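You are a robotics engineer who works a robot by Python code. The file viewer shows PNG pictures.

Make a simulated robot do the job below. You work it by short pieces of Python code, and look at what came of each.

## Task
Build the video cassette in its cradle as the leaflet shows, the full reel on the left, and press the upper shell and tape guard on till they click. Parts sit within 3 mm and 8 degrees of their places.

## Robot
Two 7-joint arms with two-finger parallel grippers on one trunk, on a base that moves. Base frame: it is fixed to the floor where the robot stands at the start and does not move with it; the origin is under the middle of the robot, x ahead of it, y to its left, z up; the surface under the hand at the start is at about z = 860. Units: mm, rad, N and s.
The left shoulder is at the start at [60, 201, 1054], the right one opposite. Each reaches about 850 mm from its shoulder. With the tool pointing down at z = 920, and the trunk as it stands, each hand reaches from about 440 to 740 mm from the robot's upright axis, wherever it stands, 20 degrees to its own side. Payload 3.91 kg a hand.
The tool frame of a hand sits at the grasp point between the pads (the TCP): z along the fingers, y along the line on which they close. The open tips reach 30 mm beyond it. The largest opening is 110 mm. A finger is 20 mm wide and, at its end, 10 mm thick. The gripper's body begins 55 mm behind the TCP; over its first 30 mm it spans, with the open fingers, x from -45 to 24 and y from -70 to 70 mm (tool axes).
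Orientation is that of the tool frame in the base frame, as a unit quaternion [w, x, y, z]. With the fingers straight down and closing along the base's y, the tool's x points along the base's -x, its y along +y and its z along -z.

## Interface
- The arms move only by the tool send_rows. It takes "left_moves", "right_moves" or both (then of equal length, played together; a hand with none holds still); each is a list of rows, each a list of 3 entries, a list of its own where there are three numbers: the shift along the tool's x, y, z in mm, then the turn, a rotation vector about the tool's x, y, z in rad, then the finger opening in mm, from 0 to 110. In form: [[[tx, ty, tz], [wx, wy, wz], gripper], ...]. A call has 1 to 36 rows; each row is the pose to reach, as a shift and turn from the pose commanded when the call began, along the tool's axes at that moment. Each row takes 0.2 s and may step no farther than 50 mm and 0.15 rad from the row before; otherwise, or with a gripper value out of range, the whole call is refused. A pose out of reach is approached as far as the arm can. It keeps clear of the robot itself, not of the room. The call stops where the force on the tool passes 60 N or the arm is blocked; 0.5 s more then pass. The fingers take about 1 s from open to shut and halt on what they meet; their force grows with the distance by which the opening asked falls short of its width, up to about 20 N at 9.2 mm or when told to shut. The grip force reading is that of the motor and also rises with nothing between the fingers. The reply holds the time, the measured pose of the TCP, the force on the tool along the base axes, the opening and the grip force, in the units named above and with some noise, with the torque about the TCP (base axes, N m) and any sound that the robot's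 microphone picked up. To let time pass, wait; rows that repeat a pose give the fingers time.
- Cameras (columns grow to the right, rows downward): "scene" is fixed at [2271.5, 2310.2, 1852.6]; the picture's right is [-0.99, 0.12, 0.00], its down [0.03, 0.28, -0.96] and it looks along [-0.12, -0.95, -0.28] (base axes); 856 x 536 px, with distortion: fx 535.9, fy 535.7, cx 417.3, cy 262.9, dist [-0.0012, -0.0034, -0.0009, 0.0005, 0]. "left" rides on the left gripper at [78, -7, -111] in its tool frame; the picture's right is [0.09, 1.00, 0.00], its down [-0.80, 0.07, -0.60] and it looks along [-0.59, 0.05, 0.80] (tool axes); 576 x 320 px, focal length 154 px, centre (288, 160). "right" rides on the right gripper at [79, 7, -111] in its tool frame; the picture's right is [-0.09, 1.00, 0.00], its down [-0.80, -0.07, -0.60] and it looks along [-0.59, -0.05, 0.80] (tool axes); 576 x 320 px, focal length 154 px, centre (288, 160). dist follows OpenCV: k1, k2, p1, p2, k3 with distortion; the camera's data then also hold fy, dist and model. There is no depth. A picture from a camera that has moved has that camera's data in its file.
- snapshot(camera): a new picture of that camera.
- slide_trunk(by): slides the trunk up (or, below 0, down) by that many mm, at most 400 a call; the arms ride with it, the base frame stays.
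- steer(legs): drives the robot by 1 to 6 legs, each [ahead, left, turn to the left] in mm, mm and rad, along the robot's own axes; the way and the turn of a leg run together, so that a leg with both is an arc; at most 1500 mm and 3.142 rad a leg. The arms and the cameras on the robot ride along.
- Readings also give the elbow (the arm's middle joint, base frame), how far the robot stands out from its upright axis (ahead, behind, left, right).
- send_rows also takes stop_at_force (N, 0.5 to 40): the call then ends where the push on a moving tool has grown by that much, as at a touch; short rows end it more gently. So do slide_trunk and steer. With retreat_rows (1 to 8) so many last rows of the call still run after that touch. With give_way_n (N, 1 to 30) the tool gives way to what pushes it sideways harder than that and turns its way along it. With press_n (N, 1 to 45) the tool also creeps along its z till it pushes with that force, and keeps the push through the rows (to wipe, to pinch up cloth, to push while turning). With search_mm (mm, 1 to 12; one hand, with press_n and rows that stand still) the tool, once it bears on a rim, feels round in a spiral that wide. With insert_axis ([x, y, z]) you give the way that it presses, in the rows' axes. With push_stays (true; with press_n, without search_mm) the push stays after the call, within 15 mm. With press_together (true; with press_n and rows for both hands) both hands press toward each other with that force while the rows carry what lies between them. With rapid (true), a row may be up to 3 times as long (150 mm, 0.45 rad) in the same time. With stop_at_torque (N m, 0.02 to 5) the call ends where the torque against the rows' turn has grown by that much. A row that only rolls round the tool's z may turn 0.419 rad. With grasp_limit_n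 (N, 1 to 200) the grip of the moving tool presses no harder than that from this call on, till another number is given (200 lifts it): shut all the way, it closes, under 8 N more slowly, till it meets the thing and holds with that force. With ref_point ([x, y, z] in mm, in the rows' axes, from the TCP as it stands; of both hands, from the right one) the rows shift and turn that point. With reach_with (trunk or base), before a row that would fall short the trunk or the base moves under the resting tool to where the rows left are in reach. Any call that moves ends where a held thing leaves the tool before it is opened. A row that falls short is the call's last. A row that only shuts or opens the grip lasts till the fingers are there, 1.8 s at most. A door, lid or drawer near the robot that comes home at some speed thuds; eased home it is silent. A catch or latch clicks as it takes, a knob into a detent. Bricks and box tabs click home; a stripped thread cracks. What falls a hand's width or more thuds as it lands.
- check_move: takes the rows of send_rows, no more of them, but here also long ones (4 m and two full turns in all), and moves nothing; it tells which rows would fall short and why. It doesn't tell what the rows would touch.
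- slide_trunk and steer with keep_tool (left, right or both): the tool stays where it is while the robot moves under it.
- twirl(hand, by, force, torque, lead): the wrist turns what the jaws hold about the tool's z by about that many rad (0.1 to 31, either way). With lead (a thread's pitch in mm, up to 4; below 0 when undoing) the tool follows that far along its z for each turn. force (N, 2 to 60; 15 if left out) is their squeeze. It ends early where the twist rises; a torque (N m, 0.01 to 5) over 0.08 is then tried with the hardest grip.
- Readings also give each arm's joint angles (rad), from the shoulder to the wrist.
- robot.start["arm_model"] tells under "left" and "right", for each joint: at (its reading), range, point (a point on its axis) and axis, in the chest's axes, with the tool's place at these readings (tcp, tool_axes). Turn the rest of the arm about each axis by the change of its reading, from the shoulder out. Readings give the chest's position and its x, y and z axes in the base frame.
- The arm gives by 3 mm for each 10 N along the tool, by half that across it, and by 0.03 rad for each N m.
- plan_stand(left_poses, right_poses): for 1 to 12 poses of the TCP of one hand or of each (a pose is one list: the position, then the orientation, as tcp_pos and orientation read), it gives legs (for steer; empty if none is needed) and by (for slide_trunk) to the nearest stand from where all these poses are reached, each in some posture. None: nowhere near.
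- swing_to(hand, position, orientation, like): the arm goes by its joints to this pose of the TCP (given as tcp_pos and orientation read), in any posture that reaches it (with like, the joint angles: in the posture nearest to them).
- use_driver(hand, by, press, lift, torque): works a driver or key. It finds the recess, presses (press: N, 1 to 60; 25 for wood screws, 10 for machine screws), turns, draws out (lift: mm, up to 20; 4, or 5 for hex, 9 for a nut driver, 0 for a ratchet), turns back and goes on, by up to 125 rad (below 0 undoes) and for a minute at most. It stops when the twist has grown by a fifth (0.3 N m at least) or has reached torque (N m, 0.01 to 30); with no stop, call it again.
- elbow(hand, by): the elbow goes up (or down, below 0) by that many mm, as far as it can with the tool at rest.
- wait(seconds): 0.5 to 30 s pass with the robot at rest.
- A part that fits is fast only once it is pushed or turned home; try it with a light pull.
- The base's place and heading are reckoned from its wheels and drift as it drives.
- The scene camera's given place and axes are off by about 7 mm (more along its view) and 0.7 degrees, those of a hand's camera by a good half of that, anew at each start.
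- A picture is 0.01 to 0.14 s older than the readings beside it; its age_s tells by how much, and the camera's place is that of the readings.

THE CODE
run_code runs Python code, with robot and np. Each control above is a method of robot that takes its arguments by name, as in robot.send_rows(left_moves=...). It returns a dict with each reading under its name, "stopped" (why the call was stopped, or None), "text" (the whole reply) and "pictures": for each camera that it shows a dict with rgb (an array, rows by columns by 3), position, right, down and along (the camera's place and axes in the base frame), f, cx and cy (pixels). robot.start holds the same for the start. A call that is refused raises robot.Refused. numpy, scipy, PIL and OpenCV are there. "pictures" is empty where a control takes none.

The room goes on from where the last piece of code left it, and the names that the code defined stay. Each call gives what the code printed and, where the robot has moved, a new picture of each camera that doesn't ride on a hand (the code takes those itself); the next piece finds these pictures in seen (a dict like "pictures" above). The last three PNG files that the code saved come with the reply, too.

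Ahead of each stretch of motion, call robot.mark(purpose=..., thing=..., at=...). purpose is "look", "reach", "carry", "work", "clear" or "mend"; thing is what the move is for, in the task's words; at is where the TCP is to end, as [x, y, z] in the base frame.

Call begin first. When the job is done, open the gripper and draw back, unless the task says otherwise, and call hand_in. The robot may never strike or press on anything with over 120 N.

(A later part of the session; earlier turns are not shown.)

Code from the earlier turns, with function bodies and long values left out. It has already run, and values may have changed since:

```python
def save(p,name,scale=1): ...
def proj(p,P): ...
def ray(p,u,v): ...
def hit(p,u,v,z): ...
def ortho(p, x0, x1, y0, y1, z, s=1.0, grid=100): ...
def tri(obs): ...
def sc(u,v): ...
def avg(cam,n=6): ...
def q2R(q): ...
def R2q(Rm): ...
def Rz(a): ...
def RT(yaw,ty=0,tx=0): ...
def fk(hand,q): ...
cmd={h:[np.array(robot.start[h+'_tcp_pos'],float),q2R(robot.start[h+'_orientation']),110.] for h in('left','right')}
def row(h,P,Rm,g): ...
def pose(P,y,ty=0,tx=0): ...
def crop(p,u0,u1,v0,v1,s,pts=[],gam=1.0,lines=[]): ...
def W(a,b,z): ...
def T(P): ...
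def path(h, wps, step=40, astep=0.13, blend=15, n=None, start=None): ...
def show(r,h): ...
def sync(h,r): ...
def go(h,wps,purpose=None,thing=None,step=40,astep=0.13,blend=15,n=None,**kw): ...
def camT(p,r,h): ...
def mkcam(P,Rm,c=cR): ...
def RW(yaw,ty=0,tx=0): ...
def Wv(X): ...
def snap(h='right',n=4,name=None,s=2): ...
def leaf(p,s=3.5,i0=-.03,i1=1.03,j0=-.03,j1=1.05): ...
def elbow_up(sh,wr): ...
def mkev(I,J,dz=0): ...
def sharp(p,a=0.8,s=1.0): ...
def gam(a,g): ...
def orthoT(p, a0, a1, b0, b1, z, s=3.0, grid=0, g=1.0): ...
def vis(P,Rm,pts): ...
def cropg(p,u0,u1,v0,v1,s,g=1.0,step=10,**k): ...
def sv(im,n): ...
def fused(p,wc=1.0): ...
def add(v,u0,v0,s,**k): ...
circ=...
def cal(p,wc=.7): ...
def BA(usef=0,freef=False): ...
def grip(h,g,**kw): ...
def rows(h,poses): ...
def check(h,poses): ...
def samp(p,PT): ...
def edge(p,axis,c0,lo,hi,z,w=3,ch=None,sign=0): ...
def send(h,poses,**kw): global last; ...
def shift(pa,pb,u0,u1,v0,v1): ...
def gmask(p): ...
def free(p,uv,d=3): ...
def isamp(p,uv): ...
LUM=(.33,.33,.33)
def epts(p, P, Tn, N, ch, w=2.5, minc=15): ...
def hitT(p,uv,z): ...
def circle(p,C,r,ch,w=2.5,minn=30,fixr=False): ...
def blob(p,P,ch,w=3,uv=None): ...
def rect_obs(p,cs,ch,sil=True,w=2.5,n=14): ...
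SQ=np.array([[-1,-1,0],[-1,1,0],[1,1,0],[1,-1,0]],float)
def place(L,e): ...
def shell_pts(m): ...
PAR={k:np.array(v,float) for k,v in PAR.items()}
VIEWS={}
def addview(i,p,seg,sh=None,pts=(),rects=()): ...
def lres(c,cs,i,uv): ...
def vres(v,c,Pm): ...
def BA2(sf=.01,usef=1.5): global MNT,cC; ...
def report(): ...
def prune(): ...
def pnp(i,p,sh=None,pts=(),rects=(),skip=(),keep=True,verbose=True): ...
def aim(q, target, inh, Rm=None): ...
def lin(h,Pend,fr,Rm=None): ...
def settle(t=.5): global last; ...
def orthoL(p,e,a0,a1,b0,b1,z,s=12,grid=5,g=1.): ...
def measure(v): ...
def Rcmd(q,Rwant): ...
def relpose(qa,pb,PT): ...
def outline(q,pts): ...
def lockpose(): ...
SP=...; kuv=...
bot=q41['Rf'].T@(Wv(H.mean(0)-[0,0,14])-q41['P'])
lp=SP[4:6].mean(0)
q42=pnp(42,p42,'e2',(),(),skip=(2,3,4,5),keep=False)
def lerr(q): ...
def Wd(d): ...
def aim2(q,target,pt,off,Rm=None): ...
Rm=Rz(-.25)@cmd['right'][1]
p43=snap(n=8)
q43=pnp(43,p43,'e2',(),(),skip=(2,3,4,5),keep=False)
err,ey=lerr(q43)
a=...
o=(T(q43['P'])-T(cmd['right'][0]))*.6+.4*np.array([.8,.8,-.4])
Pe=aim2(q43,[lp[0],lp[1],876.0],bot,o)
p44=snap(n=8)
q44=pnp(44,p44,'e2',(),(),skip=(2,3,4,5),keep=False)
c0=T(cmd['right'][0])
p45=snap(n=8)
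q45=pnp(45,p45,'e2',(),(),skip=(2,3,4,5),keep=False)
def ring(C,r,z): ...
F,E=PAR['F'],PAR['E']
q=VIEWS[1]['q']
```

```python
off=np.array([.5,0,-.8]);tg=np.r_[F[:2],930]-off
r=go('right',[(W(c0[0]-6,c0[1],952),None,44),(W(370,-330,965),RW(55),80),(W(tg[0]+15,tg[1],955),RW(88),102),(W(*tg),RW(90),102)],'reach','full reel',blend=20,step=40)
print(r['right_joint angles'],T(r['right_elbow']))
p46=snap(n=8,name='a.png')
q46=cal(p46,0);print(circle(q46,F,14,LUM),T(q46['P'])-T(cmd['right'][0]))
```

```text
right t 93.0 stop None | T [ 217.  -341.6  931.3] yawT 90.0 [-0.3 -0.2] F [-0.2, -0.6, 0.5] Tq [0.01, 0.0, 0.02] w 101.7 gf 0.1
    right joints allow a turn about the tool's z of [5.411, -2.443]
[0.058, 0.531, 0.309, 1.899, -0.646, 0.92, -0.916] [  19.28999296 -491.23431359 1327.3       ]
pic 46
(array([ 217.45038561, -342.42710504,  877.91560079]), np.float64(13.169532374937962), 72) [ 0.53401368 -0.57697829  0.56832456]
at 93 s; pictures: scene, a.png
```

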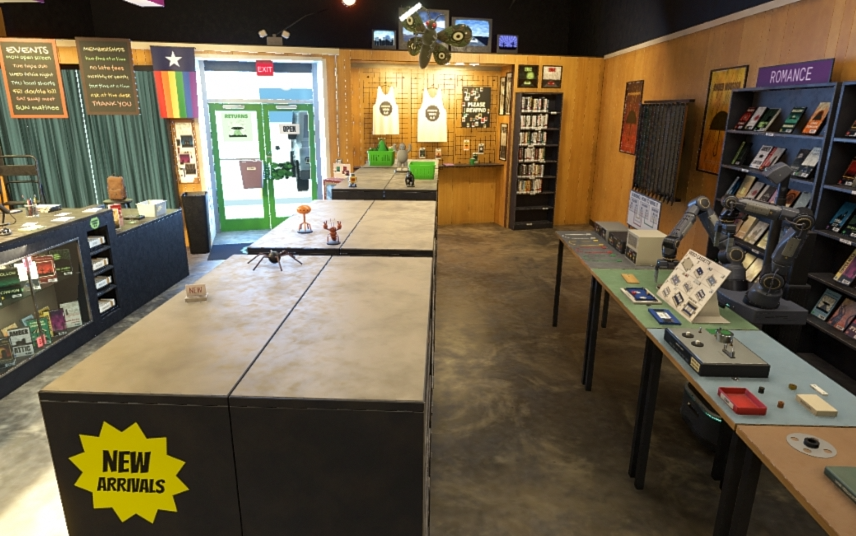

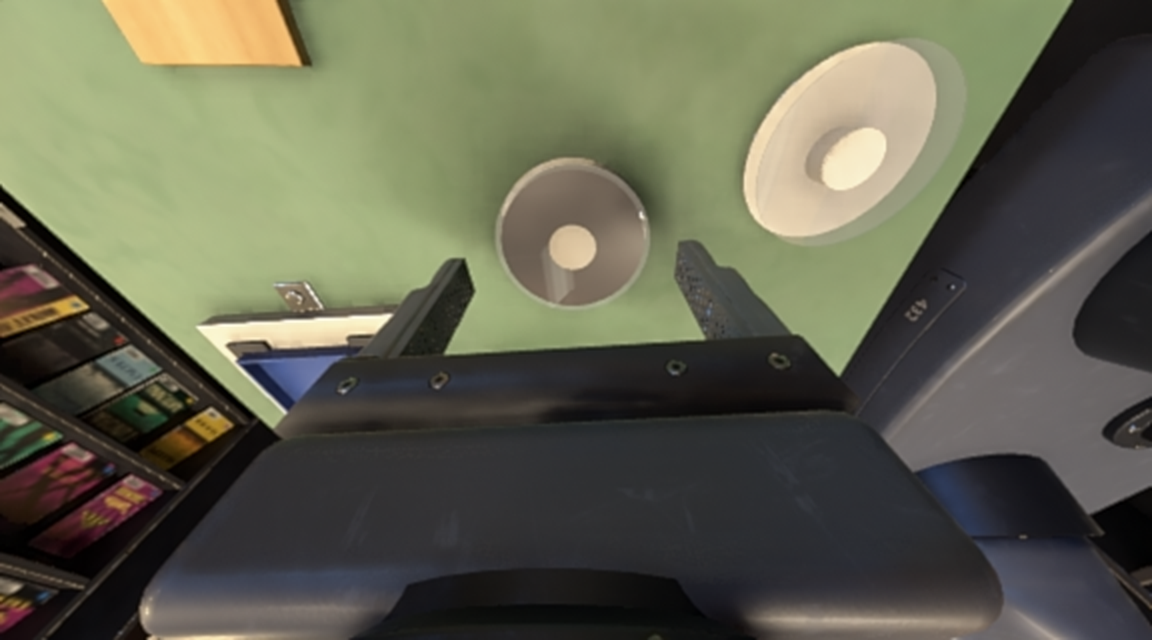

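```python
q46=pnp(46,p46,None,('F','E'),(),keep=False)
off=np.array([.5,-.2,0]);tg=np.r_[F[:2],901.7]-off
r=go('right',[(W(*tg),None,98)],'reach','full reel',step=12)
p47=snap(n=6);q47=cal(p47,0);c_=circle(q47,F,13.2,LUM);print(c_,T(q47['P']))
if c_ is not None and abs(c_[0]-T(q47['P']))[:2].max()<2.5:
    r=grip('right',0,grasp_limit_n=15)
    p48=snap(n=6);q48=pnp(48,p48,None,('E',),(),keep=False);c_=circle(q48,F,13.2,LUM);inh=q48['Rf'].T@(Wv(c_[0])-q48['P']);print(c_,inh)
    r=go('right',[(W(tg[0],tg[1],925),None,0),(W(tg[0]+25,tg[1],950),None,0)],'carry','full reel',step=25,blend=8)
    p49=snap(n=6)
    print(shift(p48,p49,265,310,120,155))
    sv(np.hstack([cropg(p48,220,355,75,180,6),cropg(p49,220,355,75,180,6)]),'a.png')
```

```text
pnp 46 [('pt', 'F'), ('pt', 'E')] rms 0.31 d [ 0.04  0.73 -0.32  0.01 -0.01 -0.05] 
  P [ 217.25 -341.73  931.05] P-cmd [0.45 0.15 0.25] [-0.17 -0.22 -0.04]
right t 94.0 stop None | T [ 217.3 -341.4  901.6] yawT 90.0 [-0.1 -0.2] F [0.3, 0.7, 0.9] Tq [-0.01, -0.01, 0.0] w 98.4 gf 0.0
    right joints allow a turn about the tool's z of [5.411, -2.443]
pic 47
(array([ 217.56995757, -342.80847591,  877.91560079]), np.float64(13.020623599794943), 71) [ 217.96139292 -342.43993504  900.85090851]
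right t 95.1 stop None | T [ 216.9 -341.6  901.7] yawT 89.9 [ 0.1 -0.1] F [0.0, 0.6, 0.0] Tq [0.02, 0.0, 0.02] w 84.5 gf 13.7
    left_mean force [0.14, -0.21, -0.15]
    right_mean force [0.11, -0.05, 0.04]
    right joints allow a turn about the tool's z of [5.411, -2.443]
pic 48
pnp 48 [('pt', 'E')] rms 0.06 d [ 0.16 -0.5  -0.36 -0.   -0.02  0.03] 
  P [ 217.43 -342.3   901.11] P-cmd [ 0.63 -0.63 -0.59] [-0.03  0.05 -0.02]
(array([ 217.59129627, -342.13729863,  877.91560079]), np.float64(13.1369973568428), 72) [-0.18253753 -0.17555064 23.19353621]
right t 96.3 stop None | T [ 241.3 -342.1  950.8] yawT 89.9 [ 0.1 -0.1] F [-0.6, 0.0, -0.8] Tq [0.02, -0.02, -0.03] w 84.5 gf 14.0
    right joints allow a turn about the tool's z of [5.411, -2.269]
pic 49
(array([ 0.27, -0.17]), 0.994)
at 96 s; pictures: scene, a.png
```

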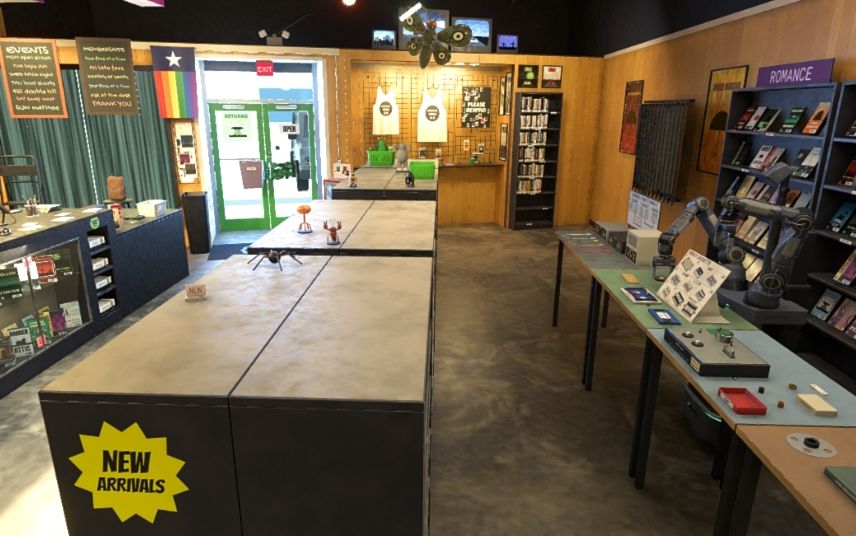

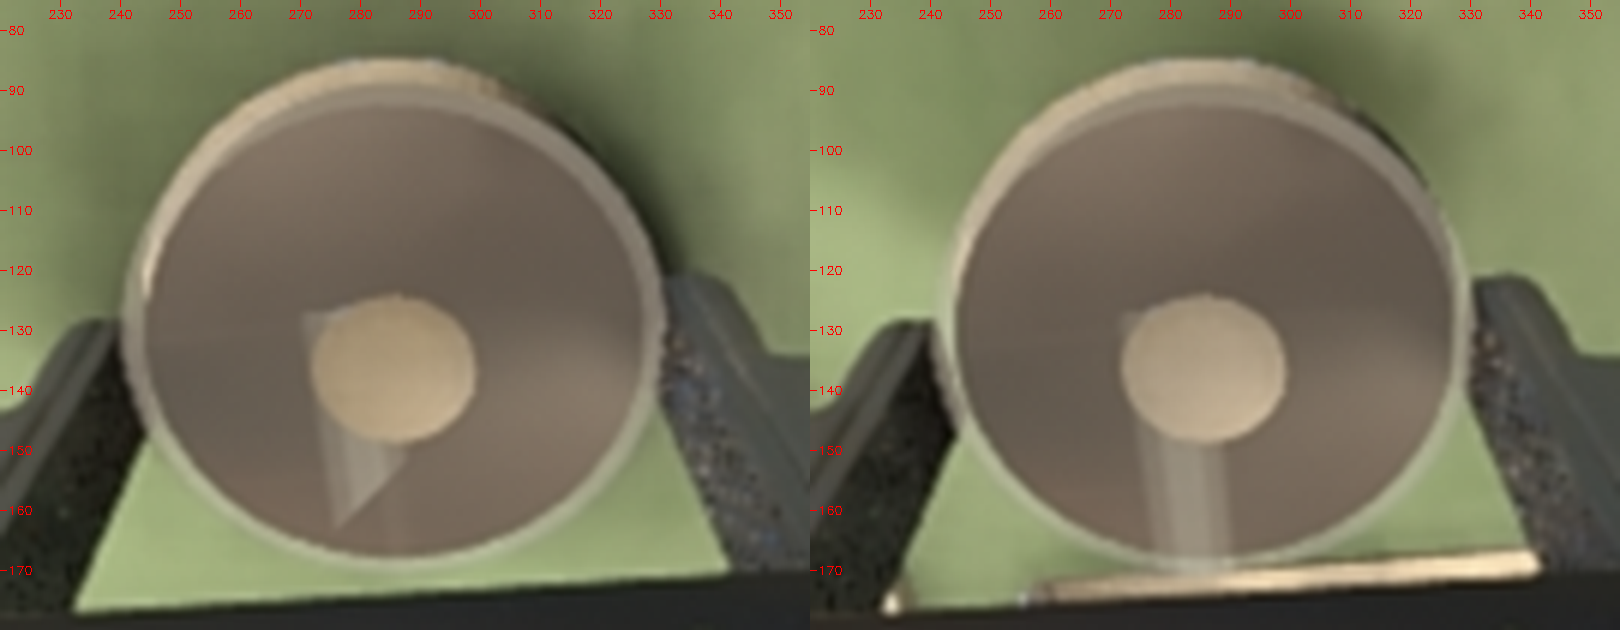

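```python
hl=SP[0];off=np.array([1.0,.2,0]);tg=np.r_[hl[:2],938]-off
r=go('right',[(W(385,-325,958),None,0),(W(tg[0],tg[1]-8,952),None,0),(W(*tg),None,0)],'carry','full reel',step=30,blend=15)
print(r['right_joint angles'],T(r['right_elbow']))
p50=snap(n=8);q50=pnp(50,p50,'e2',(),('plate',),skip=range(6),keep=False)
print('err',T(q50['P']+q50['Rf']@inh)-hl,'plate end',edge(q50,'b',-302.2,340,390,872.4,2.5,(1,0,0),1),PAR['plate'][1]-PAR['plate'][5],shift(p48,p50,265,310,120,155))
m_=PAR['m'];rim=place(np.r_[SQ,SQ[:1]]*[m_[0],m_[1],0],PAR['e2'])
sv(cropg(q50,190,390,30,180,7,.8,lines=[Wv(rim)],pts=[Wv(SP[2]+[0,0,1.5])]),'a.png')
```

```text
right t 98.7 stop None | T [ 413.5 -232.4  939.1] yawT 89.9 [ 0.  -0.2] F [0.2, -0.3, -0.9] Tq [0.01, 0.0, 0.02] w 84.5 gf 13.9
    right joints allow a turn about the tool's z of [4.363, -2.094]
[-0.188, 1.121, 0.29, 0.862, -0.609, 1.349, -1.056] [ 144.92314862 -379.8744007  1214.        ]
pic 50
pnp 50 [('sl', 0), ('sl', 2), ('plate', 0), ('plate', 2)] rms 0.76 d [-0.01  0.   -0.38 -0.    0.02  0.03] 
  P [ 413.76 -233.01  938.  ] P-cmd [ 1.11 -0.98 -0.  ] [-0.25  0.07 -0.  ]
err [ 0.27266707 -1.10501993 39.70750874] plate end -303.95 -302.1598653052091 (array([ 0.43, -0.64]), 0.924)
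at 99 s; pictures: scene, a.png
```

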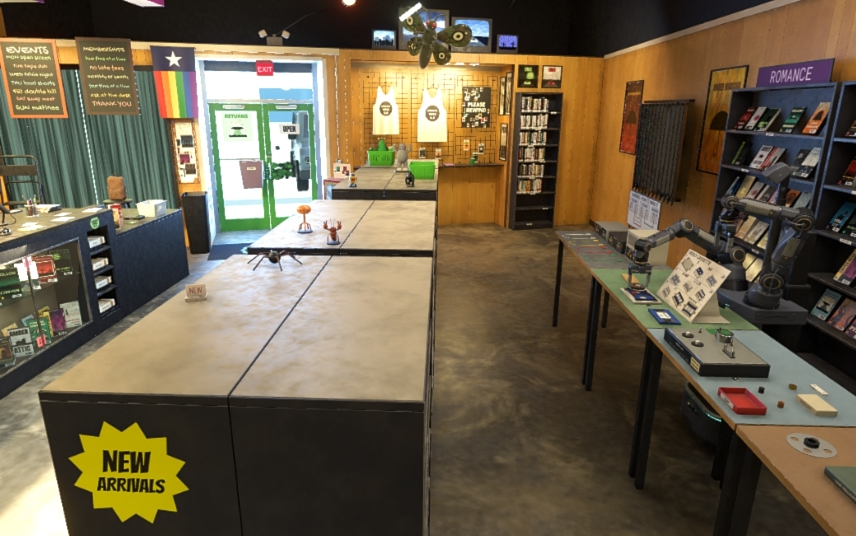

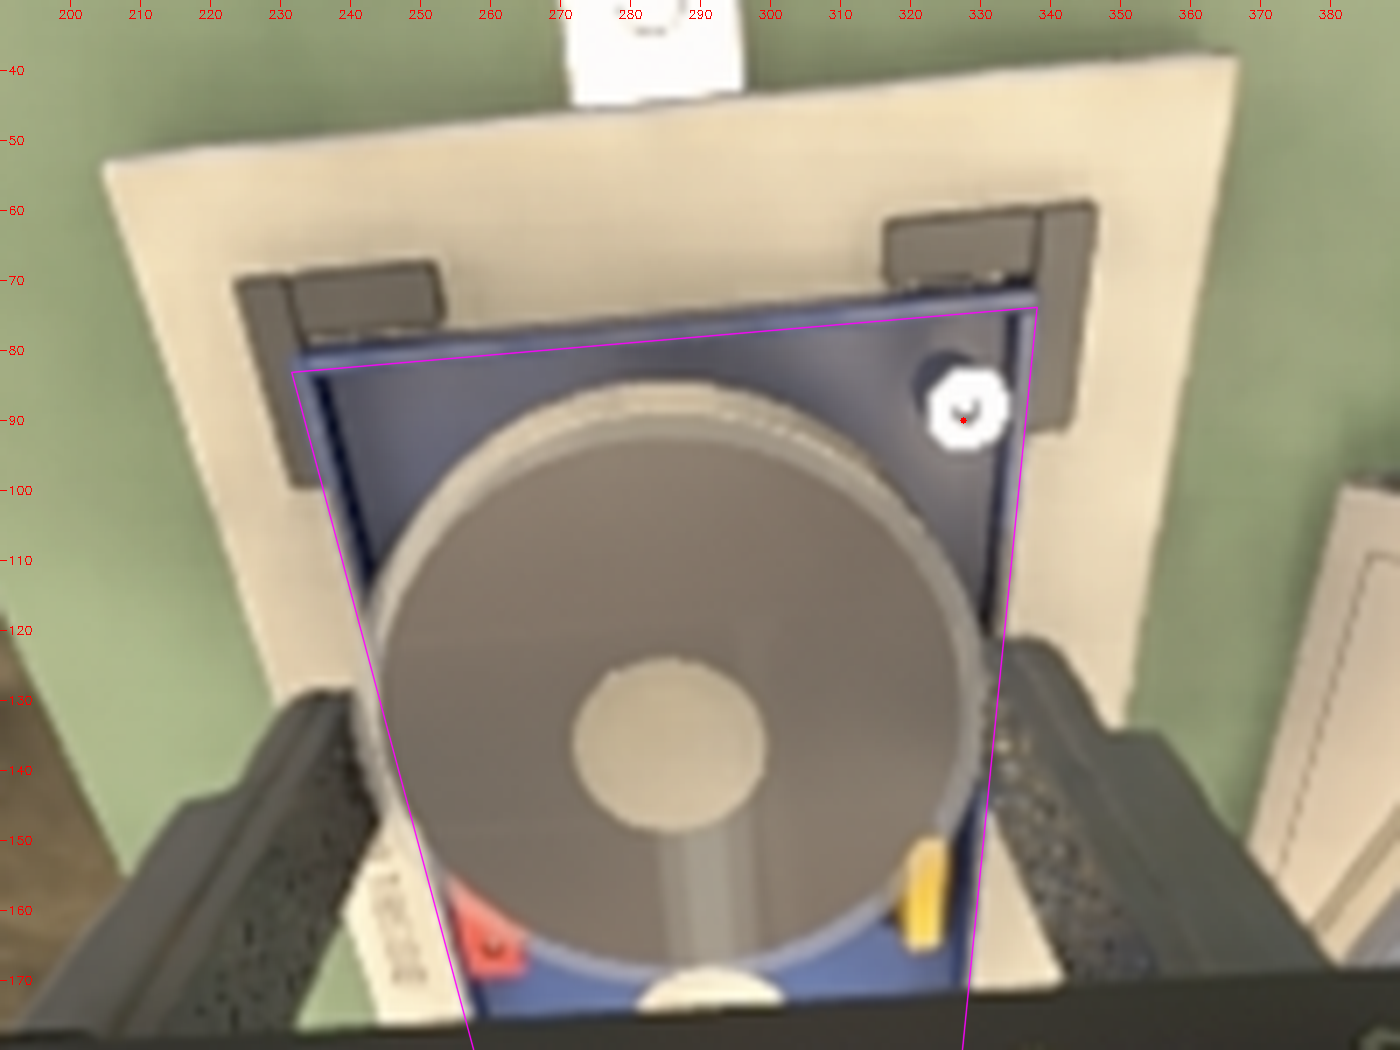

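```python
c0=T(cmd['right'][0]);Pe=W(c0[0]-.2,c0[1]-.4,917.0)
robot.mark(purpose='carry',thing='full reel',at=Pe.tolist())
r=send('right',lin('right',Pe,[.14,.36,.58,.78,.92,1]),stop_at_force=3)
p51=snap(n=6);q51=pnp(51,p51,'e2',(),('plate',),skip=range(6),keep=False)
sv(cropg(q51,190,390,30,180,7,.8,lines=[Wv(rim)],pts=[Wv(SP[2]+[0,0,1.5])]),'a.png')
```

```text
right t 100.4 stop None | T [ 413.9 -231.8  917.9] yawT 89.9 [ 0.2 -0.1] F [0.3, -0.6, -0.9] Tq [-0.02, 0.02, 0.0] w 84.5 gf 13.6
    right joints allow a turn about the tool's z of [4.363, -2.094]
pic 51
pnp 51 [('sl', 0), ('sl', 2), ('plate', 0), ('plate', 2)] rms 0.65 d [-0.63  0.08 -0.19  0.    0.03  0.01] 
  P [ 413.44 -233.18  917.4 ] P-cmd [ 0.99 -0.76  0.4 ] [-0.13  0.14 -0.05]
at 100 s; pictures: scene, a.png
```

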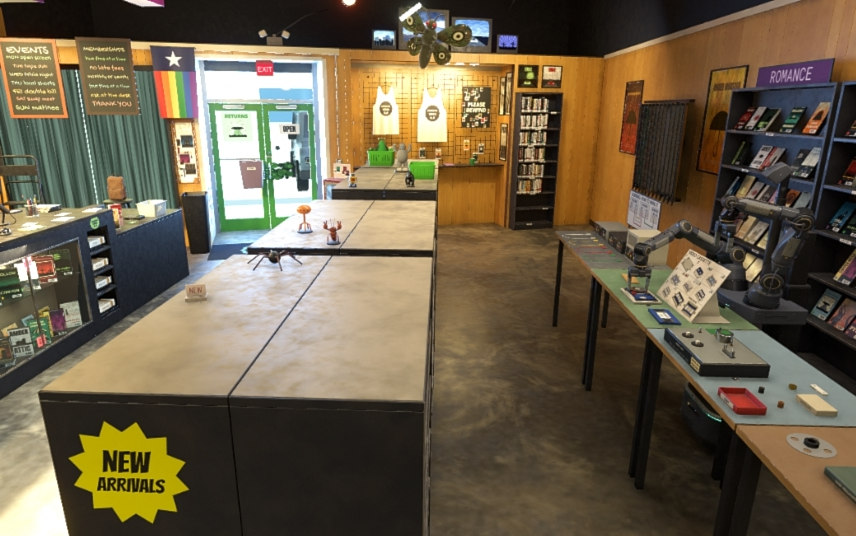

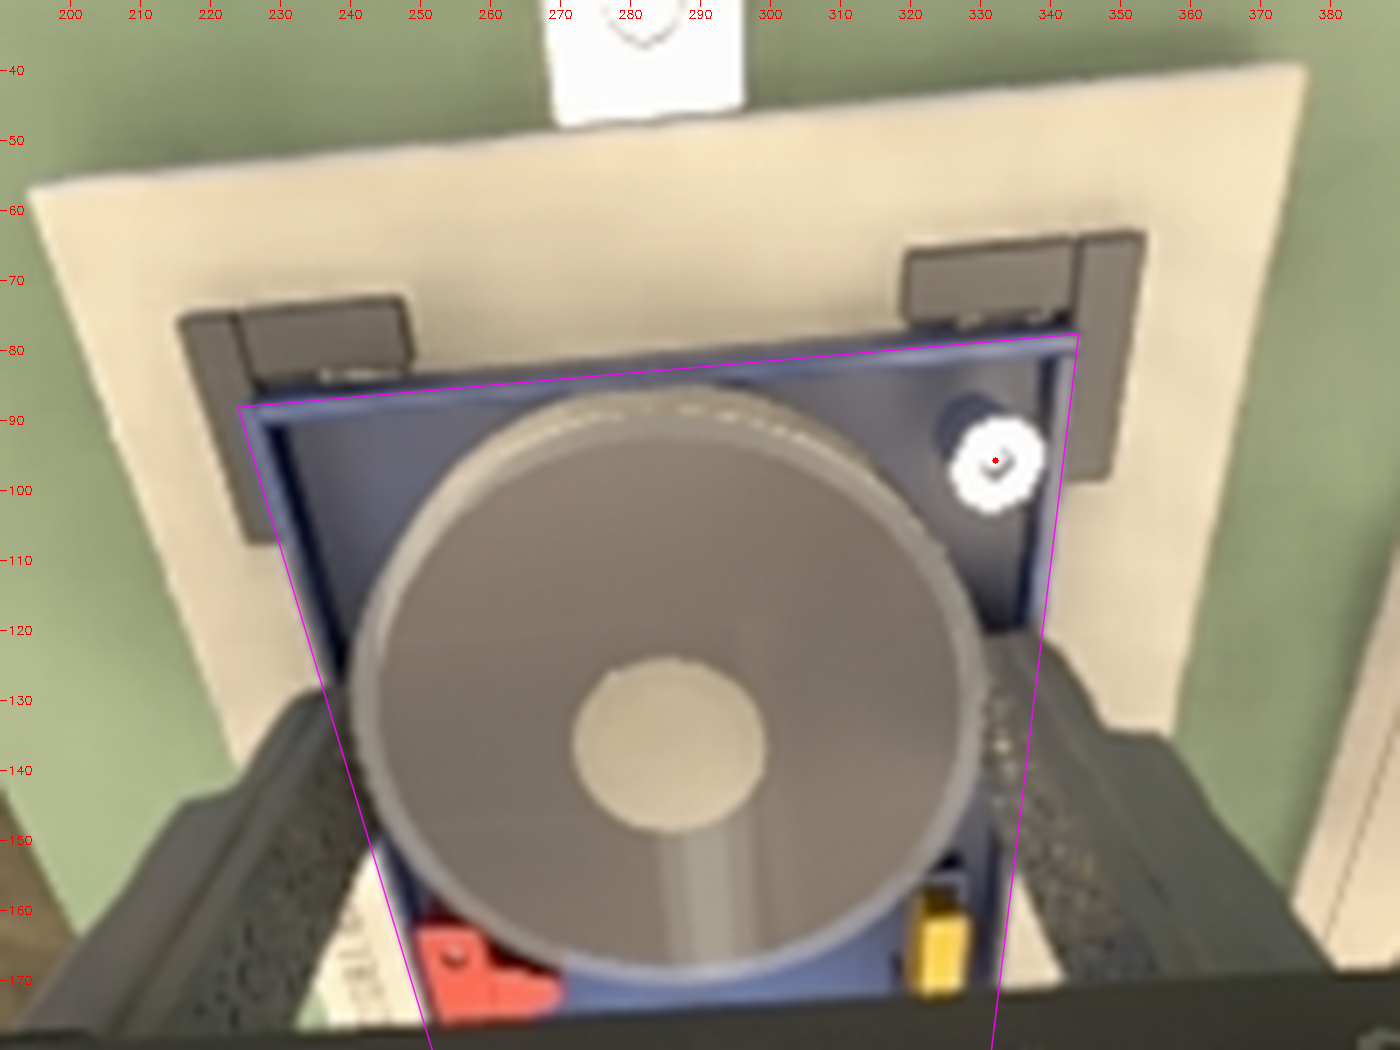

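```python
c0=T(cmd['right'][0]);Pe=W(c0[0]+.1,c0[1]+.9,916.3)
r=send('right',[(Pe,cmd['right'][1],0)])
robot.mark(purpose='clear',thing='full reel',at=(Pe+[0,0,45]).tolist())
r=grip('right',100)
p52=snap(n=6);q52=pnp(52,p52,'e2',(),('plate',),skip=range(6),keep=False)
print('plate end',edge(q52,'b',-302.2,340,390,872.4,2.5,(1,0,0),1),edge(q51,'b',-302.2,340,390,872.4,2.5,(1,0,0),1))
for q,z in((q48,877.9),(q51,894.2),(q52,892)):
    print(z,circle(q,[*(F if q is q48 else hl)[:2],z],13.2,LUM),circle(q,[*(F if q is q48 else hl)[:2],z-1.5],40,(0,-1,0),2))
sv(cropg(q52,190,390,30,180,7,.8,lines=[Wv(rim)],pts=[Wv(SP[2]+[0,0,1.5])]),'a.png')
```

```text
right t 100.9 stop None | T [ 412.  -231.4  916.8] yawT 89.9 [ 0. -0.] F [0.4, -0.2, -0.4] Tq [0.04, 0.05, -0.05] w 84.5 gf 13.8
    right joints allow a turn about the tool's z of [4.363, -2.094]
right t 101.4 stop None | T [ 413.  -231.3  916.2] yawT 89.9 [ 0.2 -0.1] F [-0.8, 0.2, 1.4] Tq [0.02, 0.11, 0.02] w 99.9 gf 0.3
    left_mean force [0.23, 0.4, -0.1]
    right_mean force [-0.67, -0.03, 1.45]
    right joints allow a turn about the tool's z of [4.363, -2.094]
pic 52
pnp 52 [('sl', 0), ('sl', 2), ('plate', 0), ('plate', 2)] rms 0.83 d [-0.55  0.08  0.65 -0.01 -0.    0.05] 
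  P [ 413.27 -231.49  916.63] P-cmd [0.72 0.04 0.33] [-0.13  0.18 -0.04]
plate end -301.8 -302.3
877.9 (array([ 217.59229698, -342.1289597 ,  877.9       ]), np.float64(13.138540832683688), 72) (array([ 217.41558923, -342.22631542,  876.4       ]), np.float64(40.00654238262652), 58)
894.2 (array([ 413.53031717, -233.1093552 ,  894.2       ]), np.float64(13.169163149096132), 72) (array([ 413.44135388, -233.12588852,  892.7       ]), np.float64(40.05038332734385), 58)
892 (array([ 413.45179654, -231.78387585,  892.        ]), np.float64(13.206500610056192), 72) (array([ 413.40964819, -231.8505764 ,  890.5       ]), np.float64(40.159637034560255), 72)
at 101 s; pictures: scene, a.png
```

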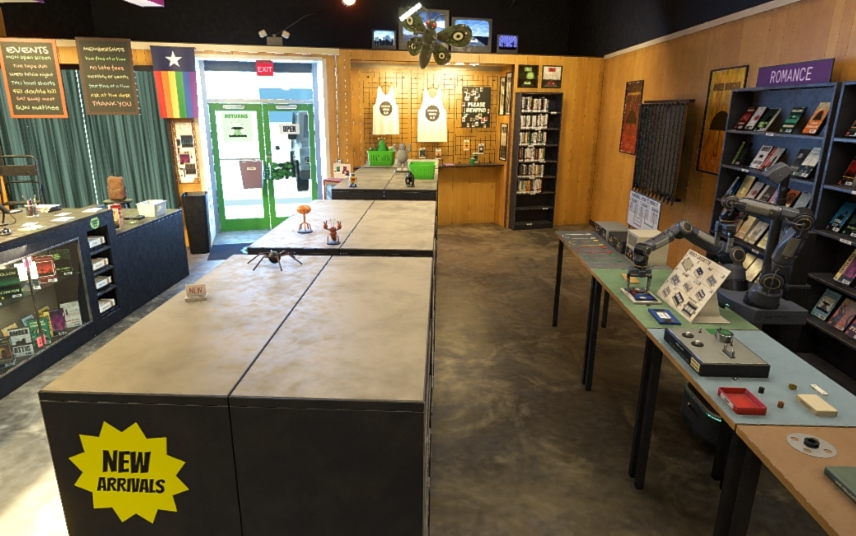

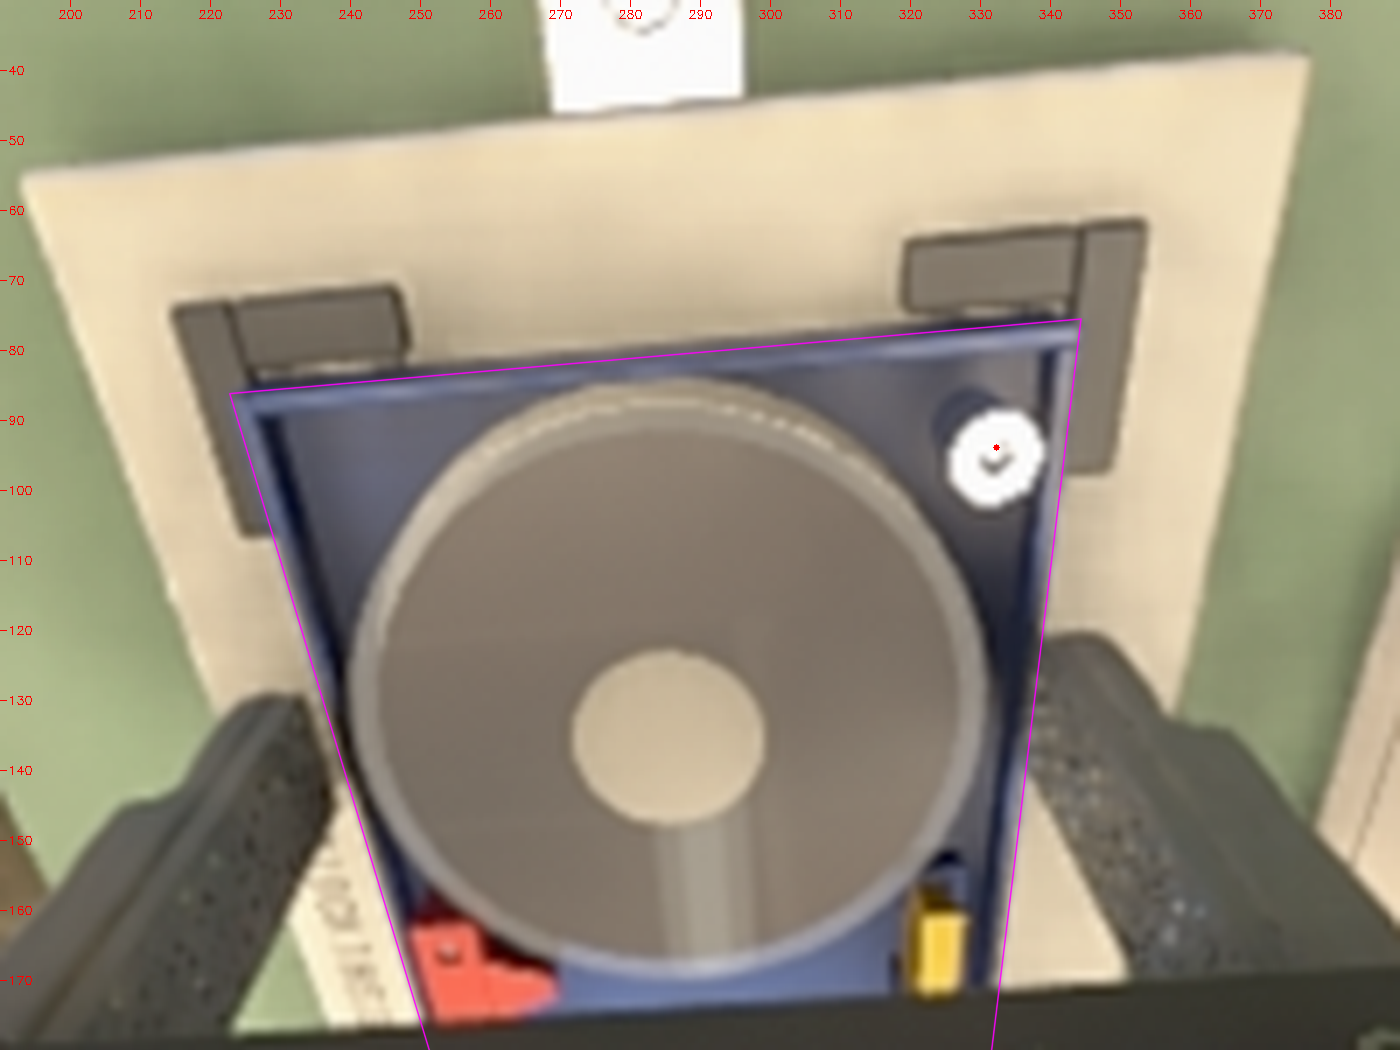

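```python
c0=T(cmd['right'][0]);off=np.array([.5,-.3,-.3]);tg=np.r_[E[:2],928]-off
r=go('right',[(W(c0[0],c0[1],950),None,100),(W(370,-335,962),None,100),(W(tg[0]+20,tg[1],955),None,100),(W(*tg),None,100)],'reach','empty reel',blend=15,step=40)
print(r['right_joint angles'],T(r['right_elbow']),r['chest position'])
p53=snap(n=8,name='a.png')
q53=cal(p53,0);print(circle(q53,E,13.2,LUM),E,T(q53['P'])-T(cmd['right'][0]))
```

```text
right t 104.4 stop None | T [  82.  -374.6  928.1] yawT 89.9 [ 0. -0.] F [0.4, 0.5, 0.4] Tq [-0.01, -0.02, 0.0] w 99.7 gf 0.1
    right joints allow a turn about the tool's z of [4.014, -2.618]
[0.134, 0.197, 0.311, 2.367, -0.62, 0.749, -0.909] [ -87.41782055 -500.24222882 1363.7       ] [89.6, -198.0, 1053.4]
pic 53
(array([  80.94303786, -375.5908231 ,  877.90597084]), np.float64(12.899257757407614), 43) [  81.56785556 -375.09000114  877.90597084] [ 1.01109222  0.30433984 -0.40128945]
at 104 s; pictures: scene, a.png
```

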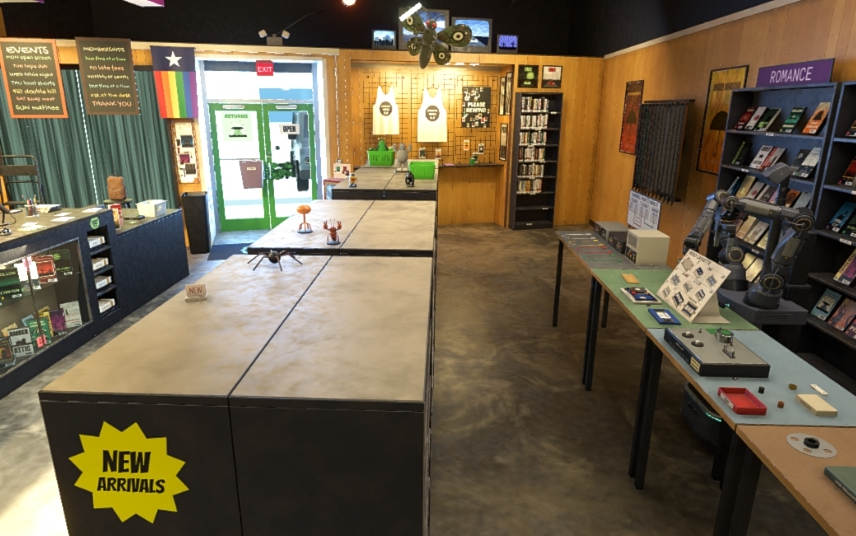

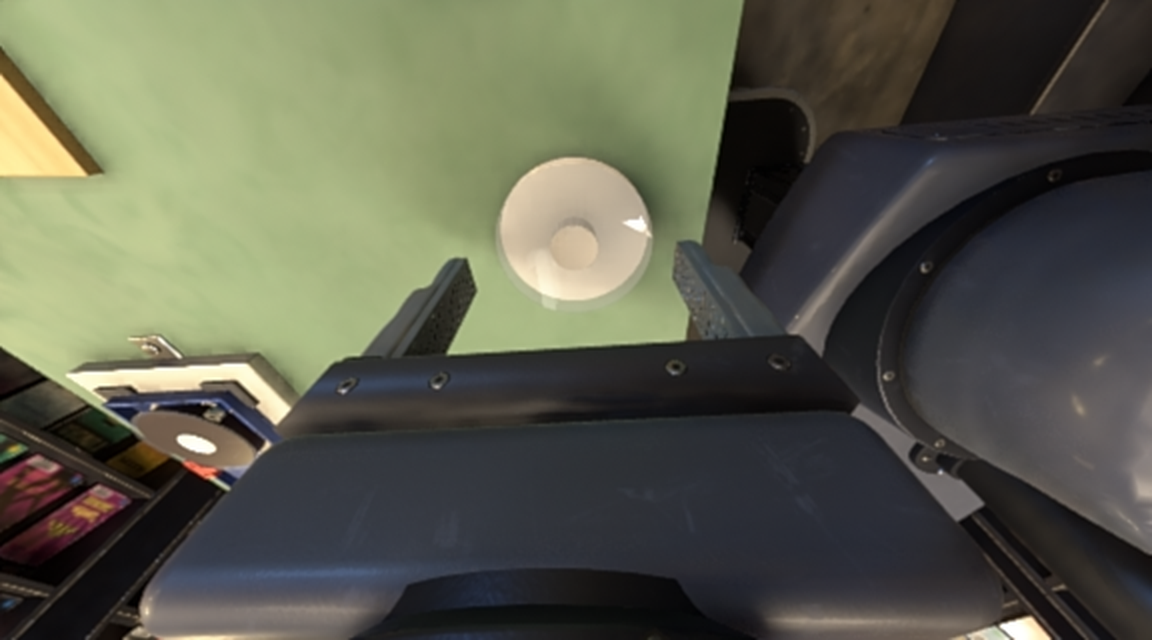

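```python
c0=T(cmd['right'][0]);tg=np.array([c0[0]-.9,c0[1]-.7,902.4])
r=go('right',[(W(*tg),None,96)],'reach','empty reel',step=12)
p54=snap(n=6);q54=cal(p54,0);c_=circle(q54,[*E[:2],862.5],43,(1,-.8,0));print(c_,T(q54['P']))
if c_ is not None and abs(c_[0]-T(q54['P']))[:2].max()<2.5:
    r=grip('right',0,grasp_limit_n=15)
    p55=snap(n=6);q55=cal(p55,0);c_=circle(q55,[*E[:2],862.5],43,(1,-.8,0));inh=q55['Rf'].T@(Wv(c_[0]+[0,0,15.4])-q55['P']);print(c_,inh)
    if 82<r['right_gripper_width']<87:
        hr=SP[1];off=np.array([.9,0,0]);t2=np.r_[hr[:2],941]-off
        r=go('right',[(W(tg[0],tg[1],945),None,0),(W(395,-335,962),None,0),(W(t2[0],t2[1]-10,957),None,0),(W(*t2),None,0)],'carry','empty reel',step=35,blend=15)
        print(r['right_joint angles'],T(r['right_elbow']))
        p56=snap(n=8);q56=pnp(56,p56,'e2',(),('plate',),skip=range(6),keep=False)
        print('err',T(q56['P']+q56['Rf']@inh)-hr)
        sv(np.hstack([cropg(p55,220,355,75,180,6),cropg(p56,220,355,75,180,6)]),'b.png')
        sv(cropg(q56,190,390,0,180,7,.8,lines=[Wv(rim)],pts=list(Wv(SP[4:6]))),'a.png')
```

```text
right t 105.8 stop None | T [  80.7 -375.2  903. ] yawT 89.9 [ 0.2 -0.1] F [0.1, -0.5, 0.5] Tq [0.02, 0.03, 0.0] w 96.4 gf 0.1
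    right joints allow a turn about the tool's z of [5.76, -2.618]
pic 54
(array([  81.25706375, -374.73765344,  862.5       ]), np.float64(43.43924804994908), 66) [  80.61197058 -375.5356104   902.42606438]
right t 107.3 stop None | T [  80.7 -375.3  903.1] yawT 89.9 [ 0.1 -0.1] F [0.6, 0.3, -0.2] Tq [0.01, -0.01, 0.03] w 85.1 gf 13.7
    left_mean force [-0.16, 0.14, 0.18]
    right_mean force [-0.11, -0.05, 0.29]
    right joints allow a turn about the tool's z of [5.76, -2.618]
pic 55
(array([  80.80619101, -374.74665913,  862.5       ]), np.float64(43.48822483343097), 60) [-0.95658039 -0.1931064  24.60726394]
right t 111.4 stop None | T [ 414.3 -141.3  941.3] yawT 89.9 [ 0.2 -0.1] F [0.4, -0.9, -0.3] Tq [0.01, 0.0, -0.01] w 85.1 gf 13.6
    right joints allow a turn about the tool's z of [4.189, -2.094]
[-0.351, 1.288, 0.298, 0.606, -0.606, 1.461, -0.988] [ 152.17991107 -310.15496726 1180.4       ]
pic 56
pnp 56 [('sl', 0), ('sl', 1), ('sl', 2), ('plate', 0), ('plate', 1), ('plate', 2)] rms 1.03 d [-0.35  1.16  0.52  0.07 -0.03  0.05] 
  P [ 413.93 -141.18  941.47] P-cmd [0.92 0.45 0.47] [-0.19  0.16  0.  ]
err [ 0.15682937  1.31471938 41.76623855]
at 111 s; pictures: scene, b.png, a.png
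```

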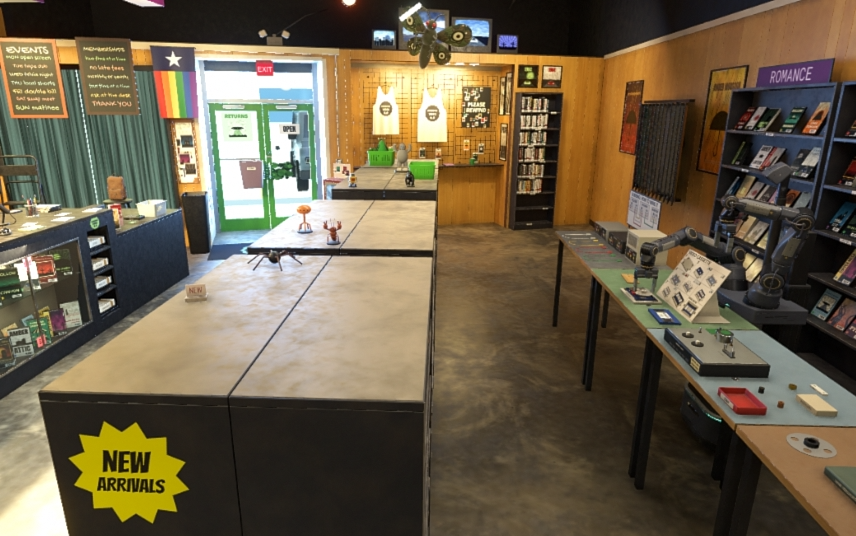

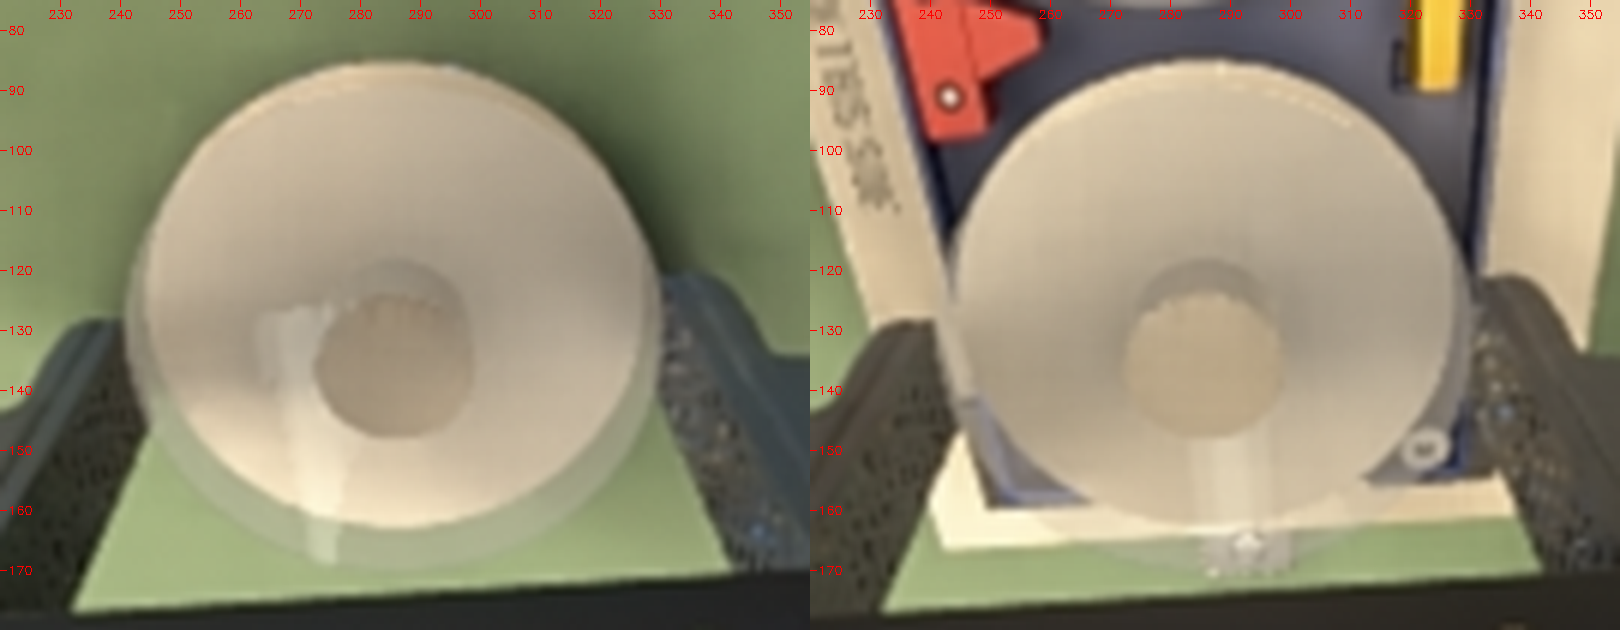

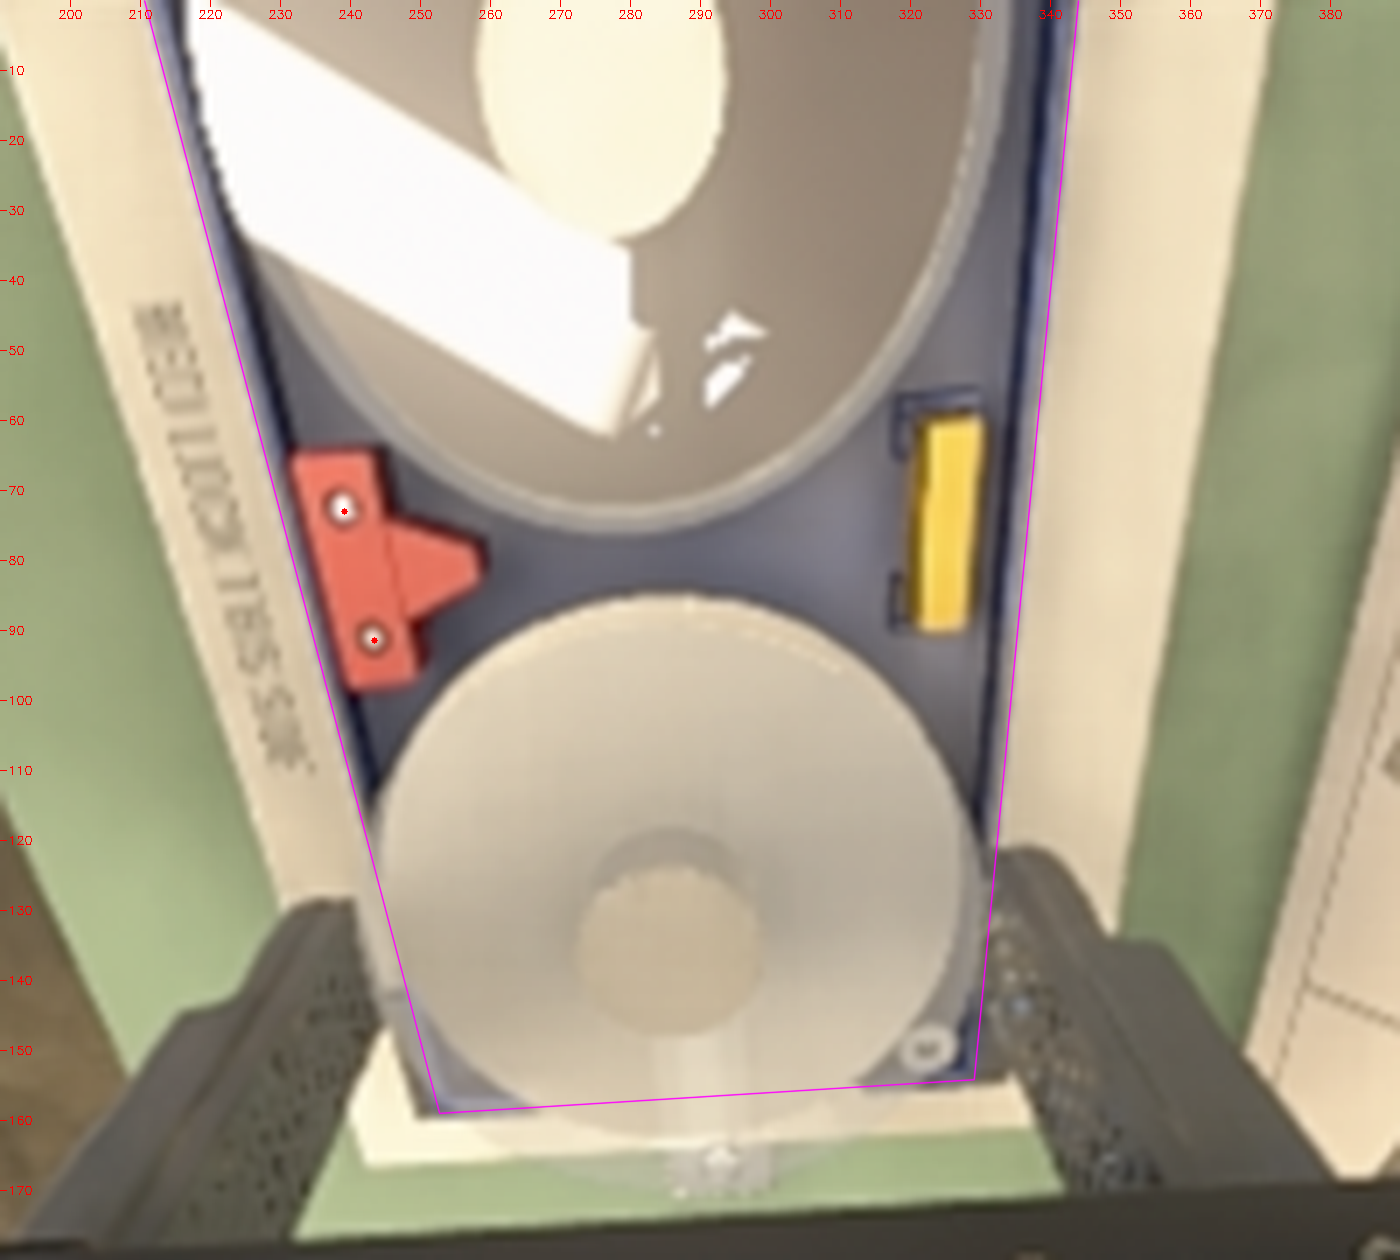

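```python
c0=T(cmd['right'][0]);Pe=W(c0[0]-.15,c0[1]-1.2,916.8)
robot.mark(purpose='carry',thing='empty reel',at=Pe.tolist())
r=send('right',lin('right',Pe,[.13,.33,.53,.72,.86,.95,1]),stop_at_force=3)
print(T(r['right_elbow']))
p57=snap(n=6);q57=pnp(57,p57,'e2',(),('plate',),skip=range(6),keep=False)
print('err',T(q57['P']+q57['Rf']@inh)-hr)
if q57['P'][2]<918.2:
    robot.mark(purpose='clear',thing='empty reel',at=(Pe+[0,0,55]).tolist())
    r=grip('right',104)
    p58=snap(n=6);q58=pnp(58,p58,'e2',(),('plate',),skip=range(6),keep=False)
    print(shift(p57,p58,268,303,115,152))
    sv(cropg(q58,190,390,0,180,7,.8,lines=[Wv(rim),ring(hr,13.2,892),ring(hr,43,891),ring(hl,43,891)],pts=list(Wv(SP[4:6]))),'a.png')
```

```text
right t 113.1 stop None | T [ 414.  -143.1  916.6] yawT 89.9 [ 0.2 -0.1] F [0.6, -0.3, 1.1] Tq [-0.01, 0.01, 0.0] w 85.1 gf 13.2
    right joints allow a turn about the tool's z of [4.189, -2.094]
[ 154.51019227 -313.10450783 1174.3       ]
pic 57
pnp 57 [('sl', 0), ('sl', 2), ('plate', 0), ('plate', 2)] rms 0.58 d [-0.19  0.03  0.46 -0.03 -0.02  0.03] 
  P [ 413.74 -143.28  916.93] P-cmd [ 0.87 -0.46  0.13] [-0.25  0.18 -0.03]
err [-0.04182268 -0.82141657 17.22801308]
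right t 113.9 stop None | T [ 415.  -140.8  916.9] yawT 89.9 [ 0.2 -0.1] F [-0.6, 0.4, -0.7] Tq [-0.02, 0.01, 0.0] w 103.7 gf 0.1
    left_mean force [0.15, -0.14, -0.01]
    right_mean force [-0.13, -0.26, 0.23]
    right joints allow a turn about the tool's z of [4.189, -2.094]
pic 58
pnp 58 [('sl', 0), ('sl', 1), ('sl', 2), ('plate', 0), ('plate', 2)] rms 0.67 d [-0.79 -0.24  0.85 -0.09  0.    0.05] 
  P [ 413.74 -141.98  916.9 ] P-cmd [0.88 0.85 0.1 ] [-0.24  0.23 -0.02]
(array([ 0.14, -0.16]), 0.985)
at 114 s; pictures: scene, a.png
```

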